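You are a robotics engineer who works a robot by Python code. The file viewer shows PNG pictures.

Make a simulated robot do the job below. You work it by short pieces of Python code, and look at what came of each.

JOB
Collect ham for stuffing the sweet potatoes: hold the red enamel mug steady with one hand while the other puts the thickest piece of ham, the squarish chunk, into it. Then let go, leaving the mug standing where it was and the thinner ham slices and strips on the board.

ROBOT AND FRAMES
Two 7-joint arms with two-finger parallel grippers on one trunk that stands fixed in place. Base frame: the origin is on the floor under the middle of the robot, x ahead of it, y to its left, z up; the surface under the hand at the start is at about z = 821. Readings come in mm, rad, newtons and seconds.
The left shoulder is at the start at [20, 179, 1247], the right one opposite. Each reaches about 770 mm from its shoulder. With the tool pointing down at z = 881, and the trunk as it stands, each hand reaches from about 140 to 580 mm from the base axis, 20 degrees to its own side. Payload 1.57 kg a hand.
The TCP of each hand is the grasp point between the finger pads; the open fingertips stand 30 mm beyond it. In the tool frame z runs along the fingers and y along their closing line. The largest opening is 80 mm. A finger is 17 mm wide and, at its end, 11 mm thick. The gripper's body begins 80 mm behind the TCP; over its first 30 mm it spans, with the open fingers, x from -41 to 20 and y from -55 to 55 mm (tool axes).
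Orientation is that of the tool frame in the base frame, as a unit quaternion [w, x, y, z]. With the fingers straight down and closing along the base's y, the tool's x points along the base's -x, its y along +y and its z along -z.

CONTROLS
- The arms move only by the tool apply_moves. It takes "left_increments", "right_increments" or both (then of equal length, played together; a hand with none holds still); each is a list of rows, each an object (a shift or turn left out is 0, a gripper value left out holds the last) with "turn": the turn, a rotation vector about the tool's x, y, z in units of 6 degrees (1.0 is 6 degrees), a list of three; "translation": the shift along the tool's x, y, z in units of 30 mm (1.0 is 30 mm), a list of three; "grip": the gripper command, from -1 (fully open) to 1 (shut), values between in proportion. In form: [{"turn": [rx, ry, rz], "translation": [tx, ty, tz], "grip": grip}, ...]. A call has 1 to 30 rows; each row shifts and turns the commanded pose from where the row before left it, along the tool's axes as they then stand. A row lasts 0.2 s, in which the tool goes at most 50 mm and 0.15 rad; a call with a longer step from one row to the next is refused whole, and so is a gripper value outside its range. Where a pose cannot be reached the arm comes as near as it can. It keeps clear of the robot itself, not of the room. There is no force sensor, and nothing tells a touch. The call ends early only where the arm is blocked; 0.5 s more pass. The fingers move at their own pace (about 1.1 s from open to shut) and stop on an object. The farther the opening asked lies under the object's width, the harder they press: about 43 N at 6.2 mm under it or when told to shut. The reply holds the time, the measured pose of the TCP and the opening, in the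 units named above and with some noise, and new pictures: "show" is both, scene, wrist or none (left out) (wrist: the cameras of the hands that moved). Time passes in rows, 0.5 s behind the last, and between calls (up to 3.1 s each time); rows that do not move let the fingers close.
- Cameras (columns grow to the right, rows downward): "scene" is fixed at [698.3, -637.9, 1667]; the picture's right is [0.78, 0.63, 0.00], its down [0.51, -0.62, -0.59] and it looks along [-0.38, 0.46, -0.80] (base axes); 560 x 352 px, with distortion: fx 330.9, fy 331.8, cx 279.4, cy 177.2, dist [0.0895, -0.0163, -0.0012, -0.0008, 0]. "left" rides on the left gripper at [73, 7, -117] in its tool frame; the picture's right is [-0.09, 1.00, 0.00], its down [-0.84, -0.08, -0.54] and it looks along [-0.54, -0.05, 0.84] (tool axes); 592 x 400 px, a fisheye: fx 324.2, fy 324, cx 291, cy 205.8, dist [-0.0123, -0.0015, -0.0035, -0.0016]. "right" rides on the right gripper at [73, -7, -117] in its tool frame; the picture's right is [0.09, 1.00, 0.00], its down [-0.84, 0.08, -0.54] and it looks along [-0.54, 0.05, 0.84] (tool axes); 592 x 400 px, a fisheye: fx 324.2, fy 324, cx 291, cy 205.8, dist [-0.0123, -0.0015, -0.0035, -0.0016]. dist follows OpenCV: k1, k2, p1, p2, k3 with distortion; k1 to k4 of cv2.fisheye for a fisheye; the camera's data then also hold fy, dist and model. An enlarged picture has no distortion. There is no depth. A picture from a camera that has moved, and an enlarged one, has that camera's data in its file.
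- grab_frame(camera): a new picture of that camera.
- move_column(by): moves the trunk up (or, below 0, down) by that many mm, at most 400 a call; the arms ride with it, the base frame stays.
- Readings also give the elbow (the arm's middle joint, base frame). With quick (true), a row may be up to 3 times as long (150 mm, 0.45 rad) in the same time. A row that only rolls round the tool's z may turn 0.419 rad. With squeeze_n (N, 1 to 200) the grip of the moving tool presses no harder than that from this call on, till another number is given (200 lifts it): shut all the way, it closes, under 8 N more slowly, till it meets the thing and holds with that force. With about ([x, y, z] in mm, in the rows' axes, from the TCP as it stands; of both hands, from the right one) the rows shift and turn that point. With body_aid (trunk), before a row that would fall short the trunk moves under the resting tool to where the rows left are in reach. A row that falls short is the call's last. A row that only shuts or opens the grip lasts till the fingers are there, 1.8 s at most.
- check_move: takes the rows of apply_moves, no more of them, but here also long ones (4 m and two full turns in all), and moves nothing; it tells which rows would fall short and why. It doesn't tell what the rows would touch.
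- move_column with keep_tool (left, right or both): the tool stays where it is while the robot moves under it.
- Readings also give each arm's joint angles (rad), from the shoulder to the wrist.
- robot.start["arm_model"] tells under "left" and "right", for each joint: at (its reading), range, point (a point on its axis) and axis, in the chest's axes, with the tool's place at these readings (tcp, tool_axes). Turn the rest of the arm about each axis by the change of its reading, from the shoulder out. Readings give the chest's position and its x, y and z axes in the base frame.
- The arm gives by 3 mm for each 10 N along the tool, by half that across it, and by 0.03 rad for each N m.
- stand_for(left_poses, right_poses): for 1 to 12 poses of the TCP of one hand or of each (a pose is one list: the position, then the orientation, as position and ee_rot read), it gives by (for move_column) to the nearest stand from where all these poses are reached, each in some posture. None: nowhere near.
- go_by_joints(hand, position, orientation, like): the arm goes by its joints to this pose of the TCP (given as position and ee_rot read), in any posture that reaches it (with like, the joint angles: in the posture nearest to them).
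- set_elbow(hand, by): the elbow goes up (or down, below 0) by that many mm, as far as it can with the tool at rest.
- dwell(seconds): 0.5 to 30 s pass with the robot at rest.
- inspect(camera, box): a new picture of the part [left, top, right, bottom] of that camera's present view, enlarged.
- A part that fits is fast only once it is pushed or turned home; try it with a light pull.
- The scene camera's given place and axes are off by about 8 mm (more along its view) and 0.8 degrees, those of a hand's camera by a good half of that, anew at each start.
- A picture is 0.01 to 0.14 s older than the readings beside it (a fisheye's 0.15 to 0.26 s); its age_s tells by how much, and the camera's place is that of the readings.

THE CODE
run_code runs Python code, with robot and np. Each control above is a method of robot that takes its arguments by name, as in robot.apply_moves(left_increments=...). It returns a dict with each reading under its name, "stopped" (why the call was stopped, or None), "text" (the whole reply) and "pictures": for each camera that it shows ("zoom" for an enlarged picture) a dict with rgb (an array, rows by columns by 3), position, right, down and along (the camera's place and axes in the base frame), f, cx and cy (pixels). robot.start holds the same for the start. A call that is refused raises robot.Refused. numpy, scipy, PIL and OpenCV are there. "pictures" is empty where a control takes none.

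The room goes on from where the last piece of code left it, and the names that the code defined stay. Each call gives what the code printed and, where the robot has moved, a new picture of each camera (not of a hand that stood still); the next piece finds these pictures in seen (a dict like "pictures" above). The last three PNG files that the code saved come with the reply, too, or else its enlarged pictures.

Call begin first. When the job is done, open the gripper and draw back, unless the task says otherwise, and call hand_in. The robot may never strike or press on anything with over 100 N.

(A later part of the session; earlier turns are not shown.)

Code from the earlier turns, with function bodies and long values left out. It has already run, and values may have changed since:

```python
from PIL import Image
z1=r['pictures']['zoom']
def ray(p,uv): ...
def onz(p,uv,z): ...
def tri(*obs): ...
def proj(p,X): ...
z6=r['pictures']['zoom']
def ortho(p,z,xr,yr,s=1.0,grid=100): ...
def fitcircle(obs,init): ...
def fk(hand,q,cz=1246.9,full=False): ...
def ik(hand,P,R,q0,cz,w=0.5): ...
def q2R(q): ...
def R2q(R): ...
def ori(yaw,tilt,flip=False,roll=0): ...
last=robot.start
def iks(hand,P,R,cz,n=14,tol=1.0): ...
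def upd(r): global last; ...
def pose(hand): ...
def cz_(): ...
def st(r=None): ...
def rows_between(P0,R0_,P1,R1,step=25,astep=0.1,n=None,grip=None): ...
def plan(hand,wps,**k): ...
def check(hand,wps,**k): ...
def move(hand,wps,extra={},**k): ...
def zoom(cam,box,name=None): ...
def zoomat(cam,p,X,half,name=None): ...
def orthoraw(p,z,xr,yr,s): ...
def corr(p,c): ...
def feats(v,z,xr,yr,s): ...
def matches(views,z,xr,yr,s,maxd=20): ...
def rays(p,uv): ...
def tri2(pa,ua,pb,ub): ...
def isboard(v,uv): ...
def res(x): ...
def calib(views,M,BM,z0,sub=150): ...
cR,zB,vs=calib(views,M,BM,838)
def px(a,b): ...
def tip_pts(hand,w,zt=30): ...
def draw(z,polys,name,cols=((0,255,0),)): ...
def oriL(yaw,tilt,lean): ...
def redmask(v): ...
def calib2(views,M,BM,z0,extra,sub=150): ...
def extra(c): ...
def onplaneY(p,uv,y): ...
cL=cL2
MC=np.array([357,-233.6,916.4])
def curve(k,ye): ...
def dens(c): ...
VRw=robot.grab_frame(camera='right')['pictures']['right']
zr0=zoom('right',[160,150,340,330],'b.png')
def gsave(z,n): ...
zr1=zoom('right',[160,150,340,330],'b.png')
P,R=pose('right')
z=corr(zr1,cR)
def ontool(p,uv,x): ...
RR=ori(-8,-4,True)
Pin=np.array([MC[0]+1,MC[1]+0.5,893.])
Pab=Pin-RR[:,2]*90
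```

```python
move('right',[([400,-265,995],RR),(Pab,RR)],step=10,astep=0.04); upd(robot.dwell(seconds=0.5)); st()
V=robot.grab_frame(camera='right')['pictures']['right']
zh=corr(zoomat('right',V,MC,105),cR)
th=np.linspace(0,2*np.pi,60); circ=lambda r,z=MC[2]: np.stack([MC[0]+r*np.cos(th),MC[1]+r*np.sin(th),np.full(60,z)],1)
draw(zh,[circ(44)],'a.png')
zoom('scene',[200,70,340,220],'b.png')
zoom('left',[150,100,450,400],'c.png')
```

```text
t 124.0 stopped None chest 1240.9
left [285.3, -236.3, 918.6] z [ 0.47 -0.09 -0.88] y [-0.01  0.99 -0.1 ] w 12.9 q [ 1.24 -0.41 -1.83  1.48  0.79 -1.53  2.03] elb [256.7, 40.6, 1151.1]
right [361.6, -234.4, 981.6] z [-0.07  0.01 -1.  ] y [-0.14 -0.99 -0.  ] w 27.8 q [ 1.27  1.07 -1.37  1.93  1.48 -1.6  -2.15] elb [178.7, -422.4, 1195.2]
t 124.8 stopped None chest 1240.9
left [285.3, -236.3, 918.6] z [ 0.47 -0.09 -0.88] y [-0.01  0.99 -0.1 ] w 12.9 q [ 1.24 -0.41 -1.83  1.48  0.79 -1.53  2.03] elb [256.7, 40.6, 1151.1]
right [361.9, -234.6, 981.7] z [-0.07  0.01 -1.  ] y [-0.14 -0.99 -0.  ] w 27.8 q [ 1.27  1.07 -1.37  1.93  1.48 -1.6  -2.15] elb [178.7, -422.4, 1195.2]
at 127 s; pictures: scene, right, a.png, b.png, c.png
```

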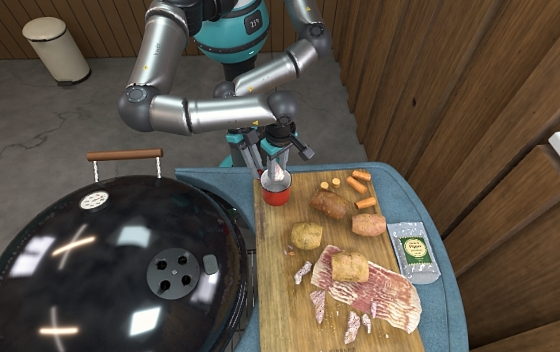

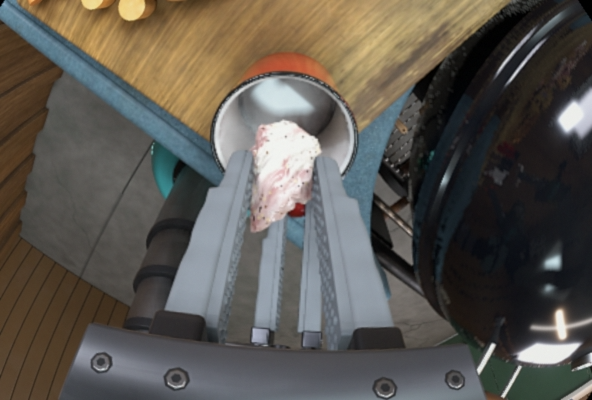

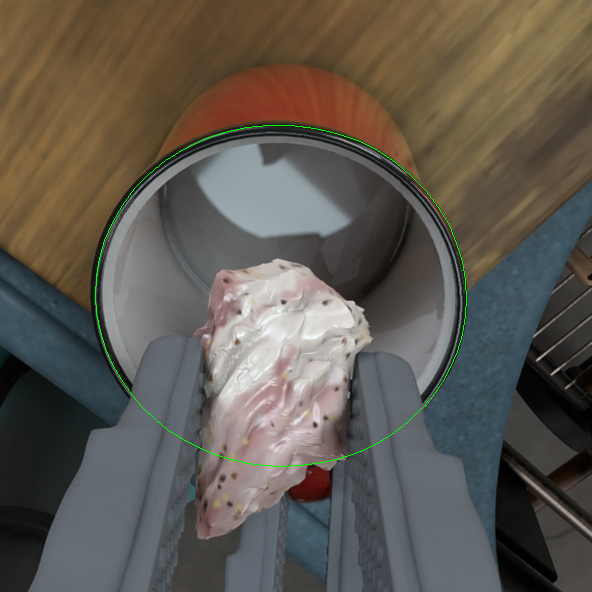

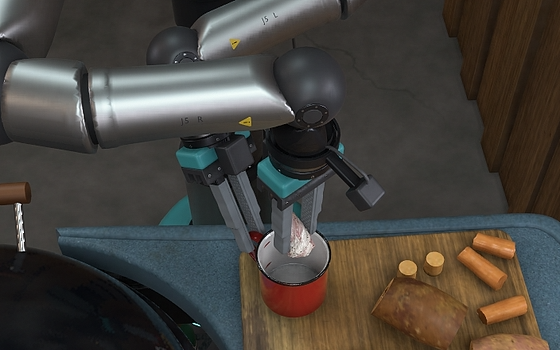

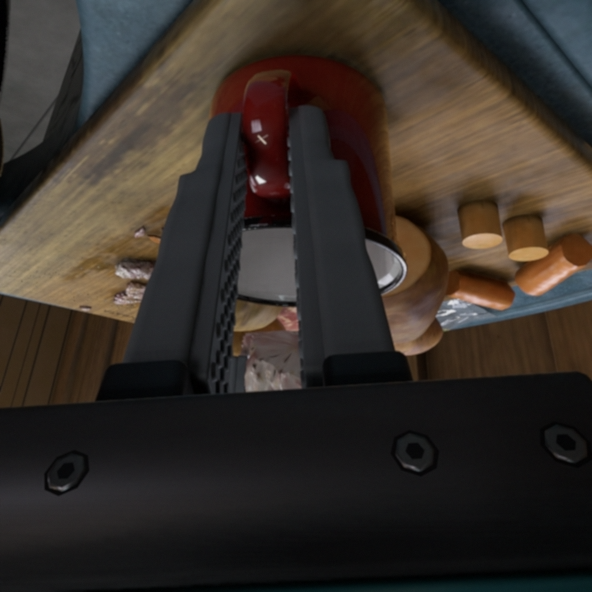

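```python
Pin=np.array([MC[0]+1,MC[1]+0.5,896.])
move('right',[(Pin-RR[:,2]*35,RR)],step=8,astep=0.04); upd(robot.dwell(seconds=0.5))
zoom('scene',[225,110,325,215],'a.png')
P,R=pose('right'); print('offset from axis',R.T@(MC-P))
if abs((R.T@(MC-P))[1])<3 and last['stopped'] is None:
    move('right',[(Pin,RR)],step=5,astep=0.04); upd(robot.dwell(seconds=0.5)); st()
    P,R=pose('right'); print('offset from axis',R.T@(MC-P))
    V=robot.grab_frame(camera='right')['pictures']['right']
    zh=corr(zoom('right',[140,70,430,360]),cR); draw(zh,[circ(44)],'b.png')
    zoom('scene',[240,135,315,212],'c.png')
```

```text
t 132.3 stopped None chest 1240.9
left [285.3, -236.3, 918.6] z [ 0.47 -0.09 -0.88] y [-0.    0.99 -0.1 ] w 12.9 q [ 1.24 -0.41 -1.83  1.48  0.79 -1.53  2.03] elb [256.7, 40.6, 1151.1]
right [362.3, -234.4, 932.3] z [-0.07  0.01 -1.  ] y [-0.13 -0.99 -0.  ] w 27.8 q [ 1.17  1.04 -1.41  1.88  1.39 -1.49 -2.18] elb [180.0, -416.1, 1177.4]
offset from axis [-3.94  0.04 16.44]
t 135.9 stopped None chest 1239.9
left [285.4, -236.3, 918.6] z [ 0.47 -0.09 -0.88] y [-0.    0.99 -0.1 ] w 12.9 q [ 1.24 -0.41 -1.83  1.48  0.79 -1.54  2.03] elb [261.2, 37.5, 1146.4]
right [357.4, -231.6, 896.6] z [-0.07  0.01 -1.  ] y [-0.14 -0.99  0.  ] w 27.8 q [ 1.15  1.02 -1.49  1.86  1.33 -1.4  -2.15] elb [181.0, -414.2, 1167.3]
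t 136.6 stopped None chest 1239.9
left [285.3, -236.3, 918.6] z [ 0.47 -0.09 -0.88] y [-0.    0.99 -0.1 ] w 12.9 q [ 1.24 -0.41 -1.83  1.48  0.79 -1.54  2.03] elb [261.2, 37.5, 1146.4]
right [357.4, -231.6, 896.7] z [-0.07  0.01 -1.  ] y [-0.14 -0.99  0.  ] w 27.8 q [ 1.15  1.02 -1.49  1.86  1.33 -1.4  -2.15] elb [181.0, -414.2, 1167.3]
offset from axis [ -1.45   2.09 -19.64]
at 138 s; pictures: scene, right, a.png, b.png, c.png
```

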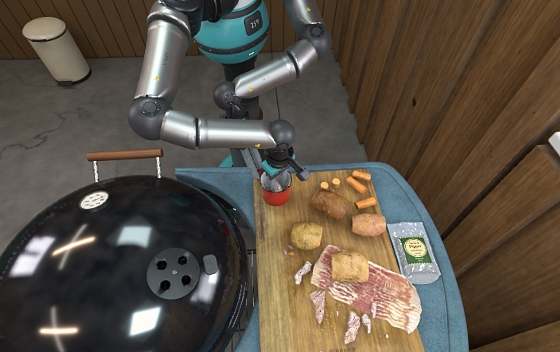

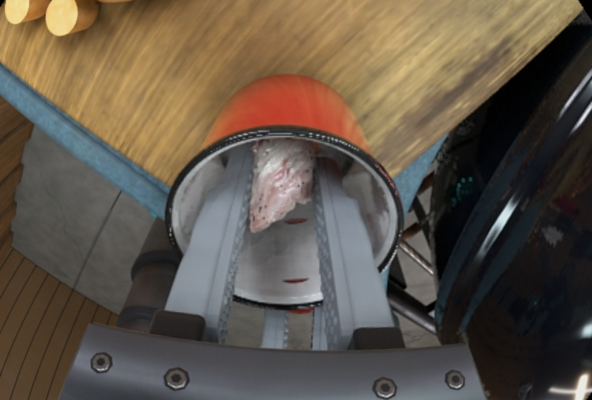

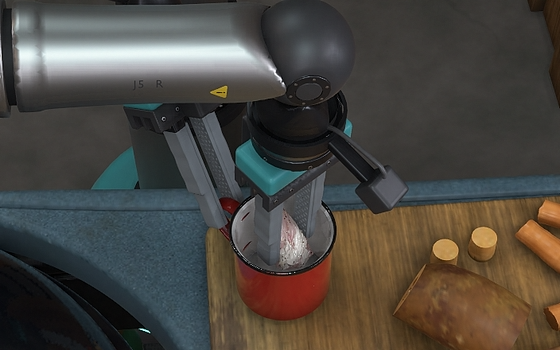

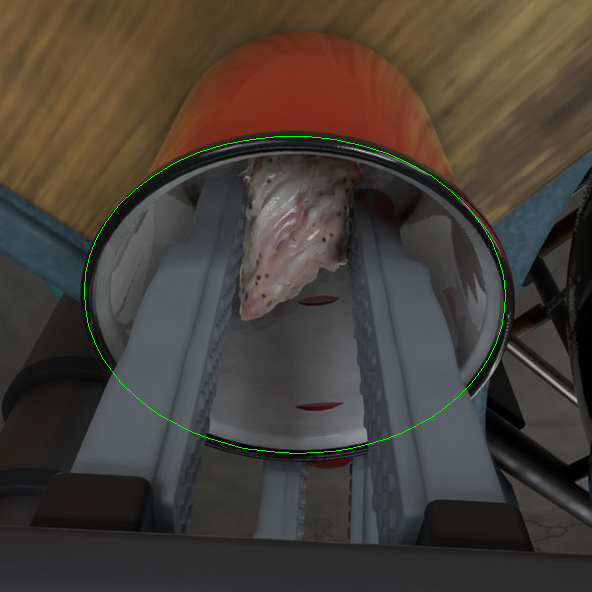

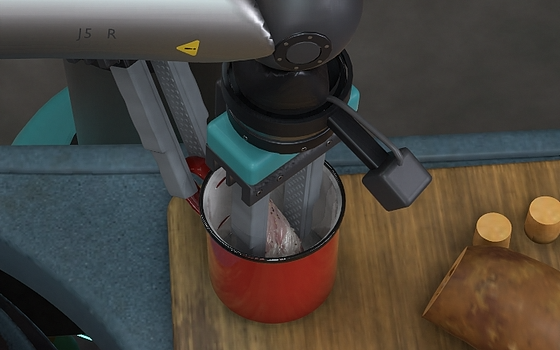

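```python
upd(robot.apply_moves(right_increments=[{'translation':[0,0.9/30,1.5/30]},{'translation':[0,0.9/30,1.5/30]},{}])); st()
upd(robot.apply_moves(right_increments=[{'grip':0.12},{},{}]));
upd(robot.apply_moves(right_increments=[{'grip':-0.03},{},{}])); upd(robot.dwell(seconds=1)); st()
P,R=pose('right'); print('offset from axis',R.T@(MC-P))
gsave(zoom('right',[140,70,430,360]),'a.png')
zoom('scene',[240,135,315,212],'b.png')
```

```text
t 142.6 stopped None chest 1239.9
left [285.3, -236.3, 918.6] z [ 0.47 -0.09 -0.88] y [-0.    0.99 -0.1 ] w 12.9 q [ 1.24 -0.41 -1.83  1.48  0.79 -1.54  2.03] elb [261.2, 37.5, 1146.4]
right [356.8, -235.1, 892.6] z [-0.07  0.01 -1.  ] y [-0.14 -0.99  0.  ] w 27.8 q [ 1.14  1.03 -1.49  1.85  1.33 -1.4  -2.16] elb [183.0, -411.9, 1165.6]
t 146.3 stopped None chest 1239.9
left [285.3, -236.4, 918.6] z [ 0.47 -0.09 -0.88] y [-0.    0.99 -0.1 ] w 12.9 q [ 1.24 -0.41 -1.83  1.48  0.79 -1.53  2.02] elb [257.8, 39.3, 1150.7]
right [356.6, -234.9, 892.5] z [-0.07  0.01 -1.  ] y [-0.14 -0.99  0.  ] w 40.6 q [ 1.14  1.03 -1.49  1.85  1.33 -1.4  -2.16] elb [183.0, -411.9, 1165.6]
offset from axis [ -1.41  -1.28 -23.86]
at 148 s; pictures: scene, right, a.png, b.png
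```

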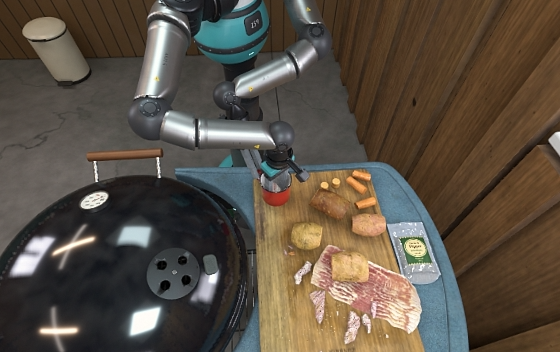

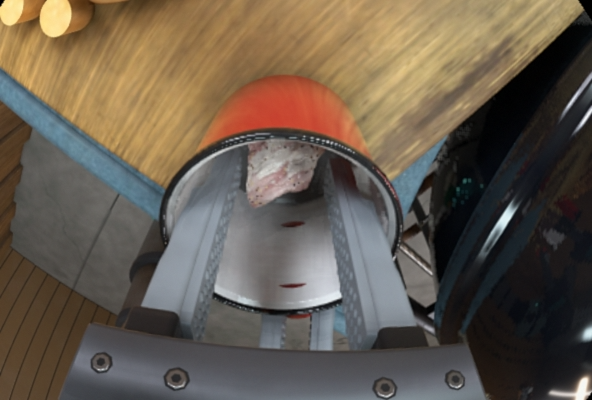

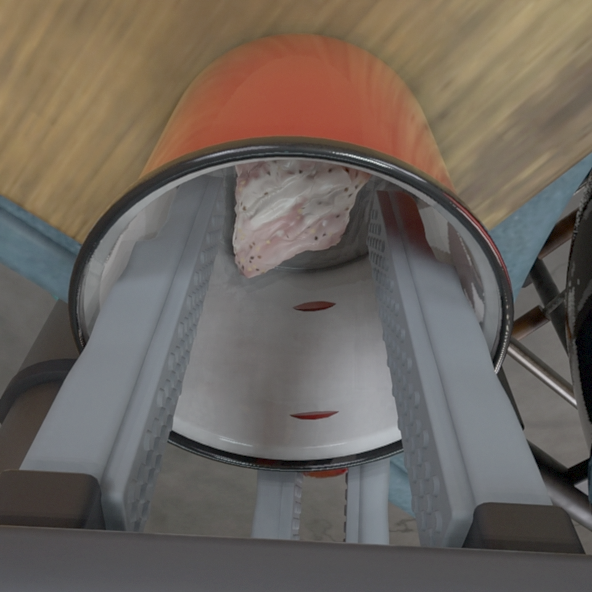

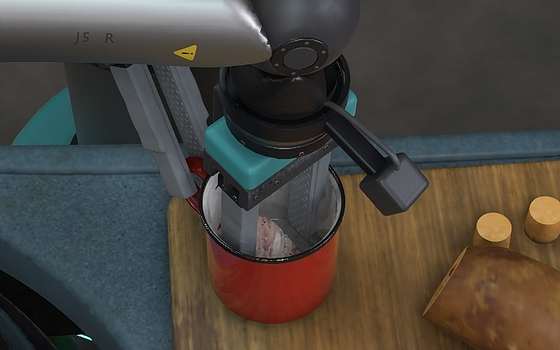

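```python
P,R=pose('right')
move('right',[(P-RR[:,2]*30+[0,0.6,0],RR),(P-RR[:,2]*100+[0,1,0],RR)],step=7,astep=0.04); upd(robot.dwell(seconds=1)); st()
V=robot.grab_frame(camera='right')['pictures']['right']
zh=corr(zoomat('right',V,MC,105),cR); draw(zh,[circ(44)],'a.png')
zoom('scene',[240,135,315,212],'b.png')
```

```text
t 154.5 stopped None chest 1239.9
left [285.3, -236.4, 918.7] z [ 0.47 -0.09 -0.88] y [-0.    0.99 -0.1 ] w 12.9 q [ 1.24 -0.41 -1.83  1.48  0.79 -1.54  2.03] elb [257.8, 39.3, 1150.7]
right [363.6, -232.3, 991.8] z [-0.07  0.01 -1.  ] y [-0.14 -0.99  0.  ] w 40.7 q [ 1.31  1.06 -1.37  1.94  1.49 -1.62 -2.14] elb [182.6, -418.9, 1202.3]
t 155.7 stopped None chest 1239.9
left [285.3, -236.4, 918.7] z [ 0.47 -0.09 -0.88] y [-0.    0.99 -0.1 ] w 12.9 q [ 1.24 -0.41 -1.83  1.48  0.79 -1.54  2.03] elb [257.8, 39.3, 1150.7]
right [363.8, -232.5, 991.5] z [-0.07  0.01 -1.  ] y [-0.14 -0.99  0.  ] w 40.7 q [ 1.31  1.06 -1.37  1.94  1.49 -1.62 -2.14] elb [182.6, -418.9, 1202.3]
at 157 s; pictures: scene, right, a.png, b.png
```

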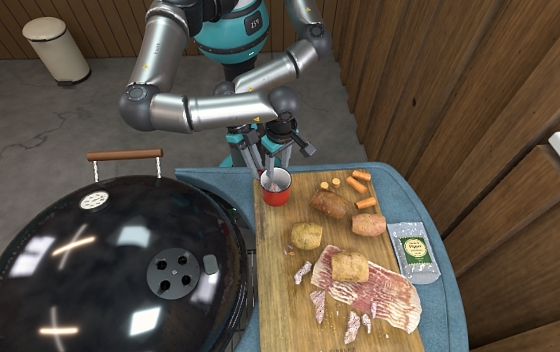

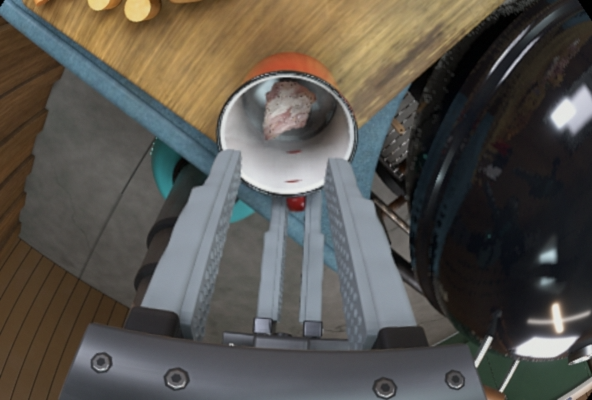

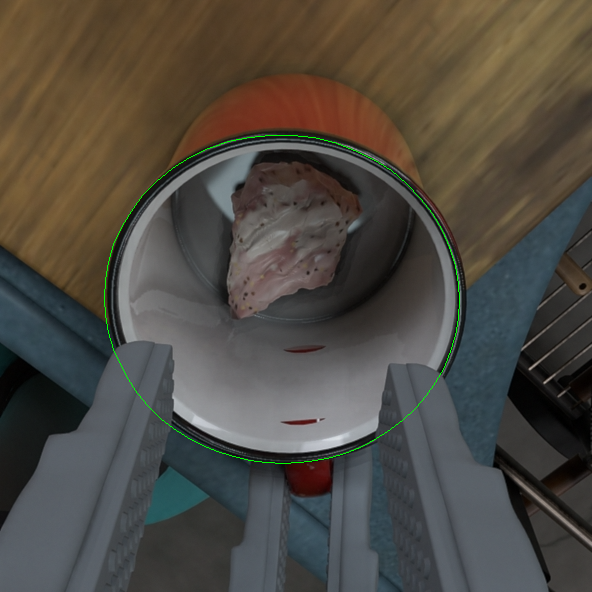

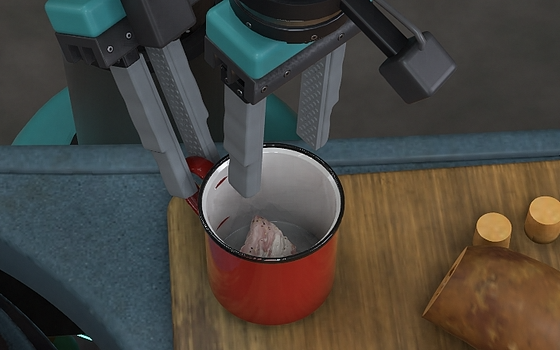

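```python
wp=[([385,-250,1030],RR),([470,-340,1110],ori(-20,10,True))]
r=check('right',wp,step=18,astep=0.05)
if 'every row' in r['text']:
    move('right',wp,step=18,astep=0.05)
    upd(robot.apply_moves(right_increments=[{'grip':-1}]))
upd(robot.apply_moves(left_increments=[{'grip':0.0},{},{},{}])); st()
gsave(zoom('left',[190,80,400,290]),'a.png')
P,R=pose('left')
wpl=[(P-40*R[:,2]+[0,3,5],R),([275,-200,1030],oriL(0,18,9))]
check('left',wpl,step=10,astep=0.05)
```

```text
every row is in reach
t 164.1 stopped None chest 1242.2
left [285.3, -236.2, 918.5] z [ 0.47 -0.09 -0.88] y [-0.    0.99 -0.1 ] w 12.9 q [ 1.22 -0.41 -1.83  1.48  0.77 -1.54  2.02] elb [262.1, 38.6, 1146.6]
right [470.3, -343.3, 1110.6] z [ 0.16 -0.05 -0.99] y [-0.34 -0.94 -0.  ] w 40.7 q [ 1.53  1.04 -1.25  1.49  1.41 -1.73 -2.38] elb [188.4, -415.4, 1244.8]
t 166.8 stopped None chest 1242.3
left [285.3, -236.2, 918.5] z [ 0.47 -0.09 -0.88] y [-0.    0.99 -0.1 ] w 40.3 q [ 1.22 -0.41 -1.83  1.48  0.77 -1.54  2.02] elb [262.1, 38.6, 1146.6]
right [471.7, -343.3, 1109.8] z [ 0.16 -0.06 -0.98] y [-0.34 -0.94 -0.  ] w 79.8 q [ 1.53  1.04 -1.25  1.49  1.4  -1.72 -2.38] elb [188.4, -415.4, 1244.8]
every row is in reach
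at 168 s; pictures: scene, right, left, a.png
```

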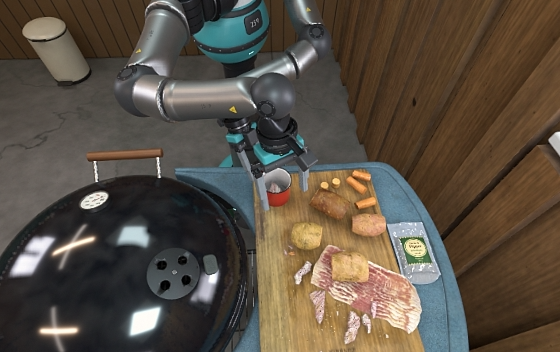

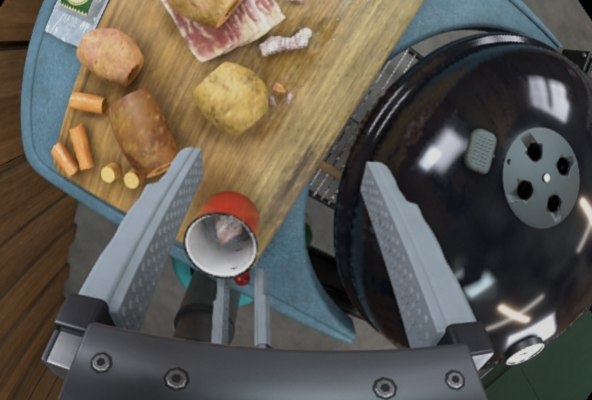

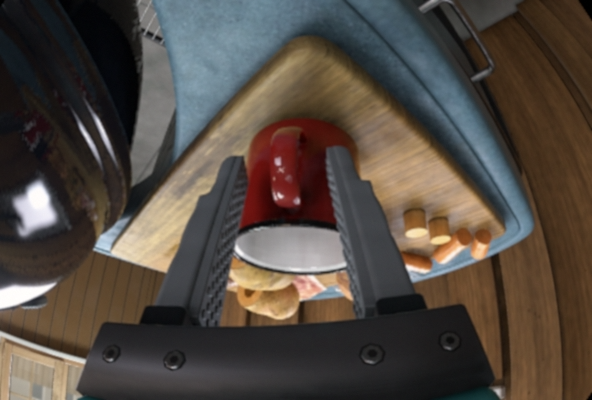

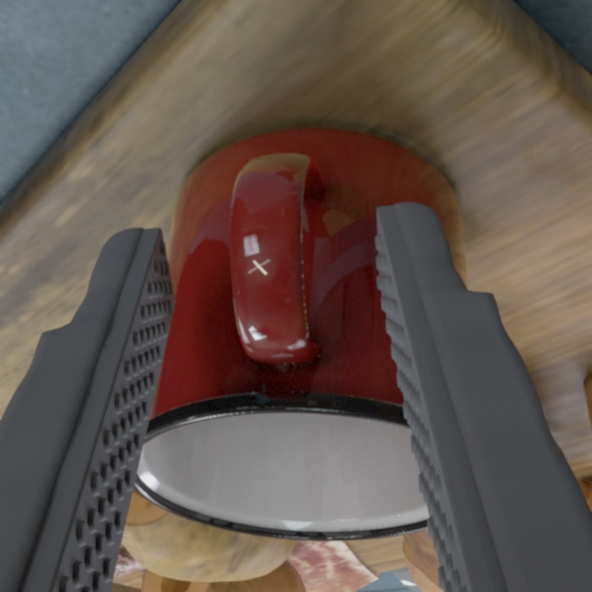

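```python
move('left',wpl,step=10,astep=0.05)
wp=[([330,-110,1120],oriL(0,5,8))]
r=check('left',wp,step=20,astep=0.06)
if 'every row' in r['text']: move('left',wp,step=20,astep=0.06,grip=-1)
wp=[([480,-440,1220],ori(-24,20,True))]
r=check('right',wp,step=20,astep=0.06)
if 'every row' in r['text']: move('right',wp,step=20,astep=0.06)
upd(robot.dwell(seconds=1)); st()
f1=zoom('scene',[240,150,460,352]); Image.fromarray(np.hstack([z1['rgb'],f1['rgb']])).save('a.png')
f6=zoom('scene',[230,150,330,220]); Image.fromarray(np.hstack([z6['rgb'],f6['rgb']])).save('b.png')
V=robot.grab_frame(camera='left')['pictures']['left']
zh=corr(zoomat('left',V,MC,80),cL); draw(zh,[circ(44)],'c.png')
```

```text
t 174.6 stopped None chest 1241.5
left [274.9, -201.5, 1030.7] z [ 0.31 -0.16 -0.94] y [ 0.05  0.99 -0.15] w 40.3 q [ 1.36 -0.23 -1.49  1.78  1.04 -1.71  1.91] elb [290.9, 86.7, 1188.2]
right [471.6, -343.4, 1109.8] z [ 0.16 -0.06 -0.98] y [-0.34 -0.94 -0.  ] w 79.8 q [ 1.53  1.04 -1.25  1.49  1.4  -1.72 -2.38] elb [188.4, -415.4, 1244.8]
every row is in reach
t 176.9 stopped None chest 1244.5
left [332.2, -111.4, 1119.4] z [ 0.09 -0.14 -0.99] y [ 0.02  0.99 -0.14] w 79.8 q [ 1.55  0.08 -1.27  1.75  1.51 -1.74  1.64] elb [314.2, 178.3, 1247.5]
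right [471.5, -343.4, 1109.6] z [ 0.16 -0.06 -0.98] y [-0.34 -0.94 -0.  ] w 79.8 q [ 1.55  1.04 -1.29  1.5   1.42 -1.7  -2.37] elb [189.5, -420.9, 1250.9]
every row is in reach
t 179.3 stopped None chest 1244.5
left [332.1, -111.4, 1119.4] z [ 0.09 -0.14 -0.99] y [ 0.02  0.99 -0.14] w 79.8 q [ 1.55  0.08 -1.27  1.75  1.51 -1.74  1.65] elb [314.2, 178.3, 1247.5]
right [478.9, -439.6, 1219.4] z [ 0.31 -0.14 -0.94] y [-0.4  -0.92  0.  ] w 79.8 q [ 1.75  1.07 -1.21  1.25  1.29 -1.8  -2.62] elb [176.9, -422.9, 1287.6]
t 180.6 stopped None chest 1244.5
left [332.1, -111.3, 1119.4] z [ 0.09 -0.14 -0.99] y [ 0.02  0.99 -0.14] w 79.8 q [ 1.55  0.08 -1.27  1.75  1.51 -1.74  1.65] elb [314.2, 178.3, 1247.5]
right [479.1, -439.1, 1219.0] z [ 0.31 -0.14 -0.94] y [-0.4  -0.92 -0.  ] w 79.8 q [ 1.75  1.07 -1.21  1.25  1.29 -1.8  -2.62] elb [176.9, -422.9, 1287.6]
at 183 s; pictures: scene, right, left, a.png, b.png, c.png
```

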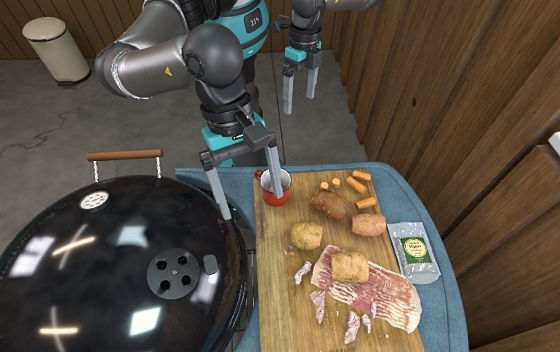

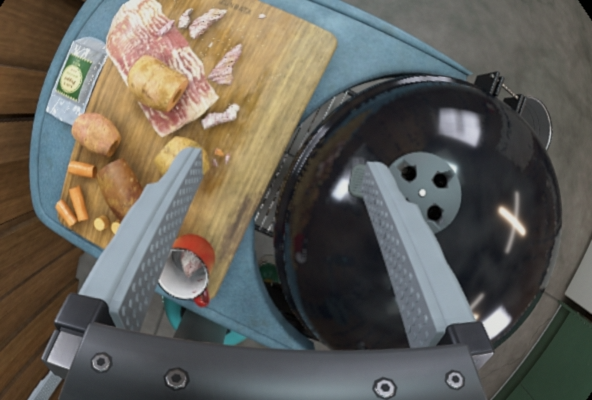

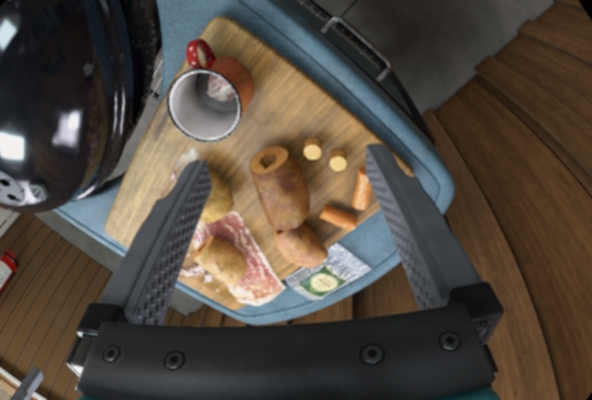

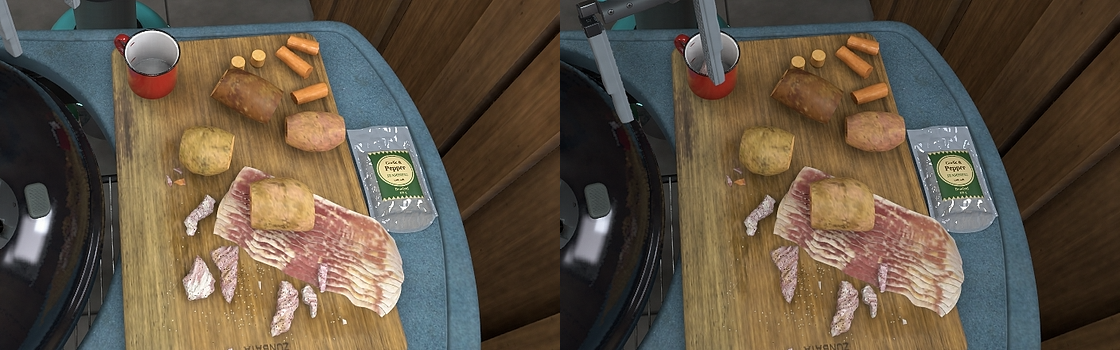

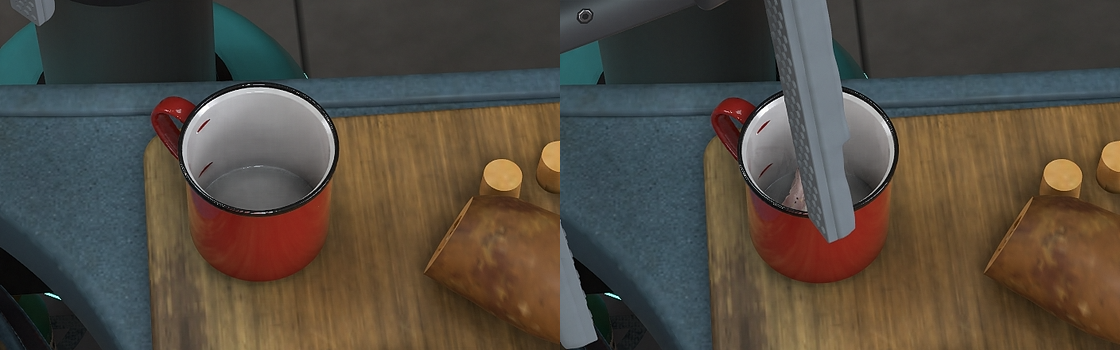

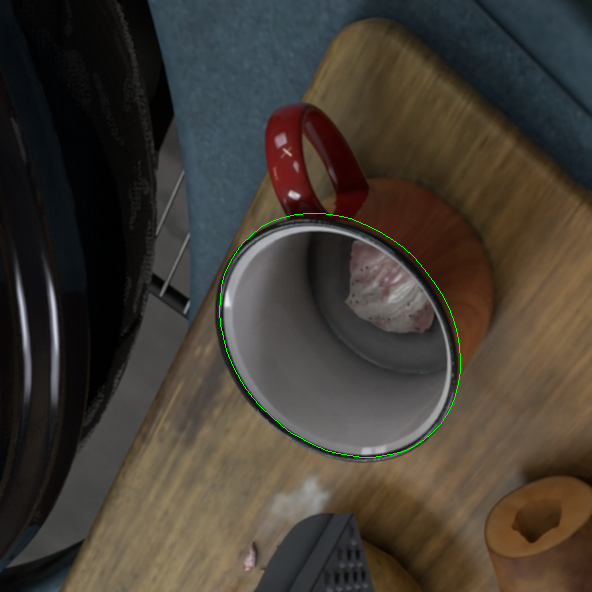

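Request:
hand_in()

```text
Handed in.
```

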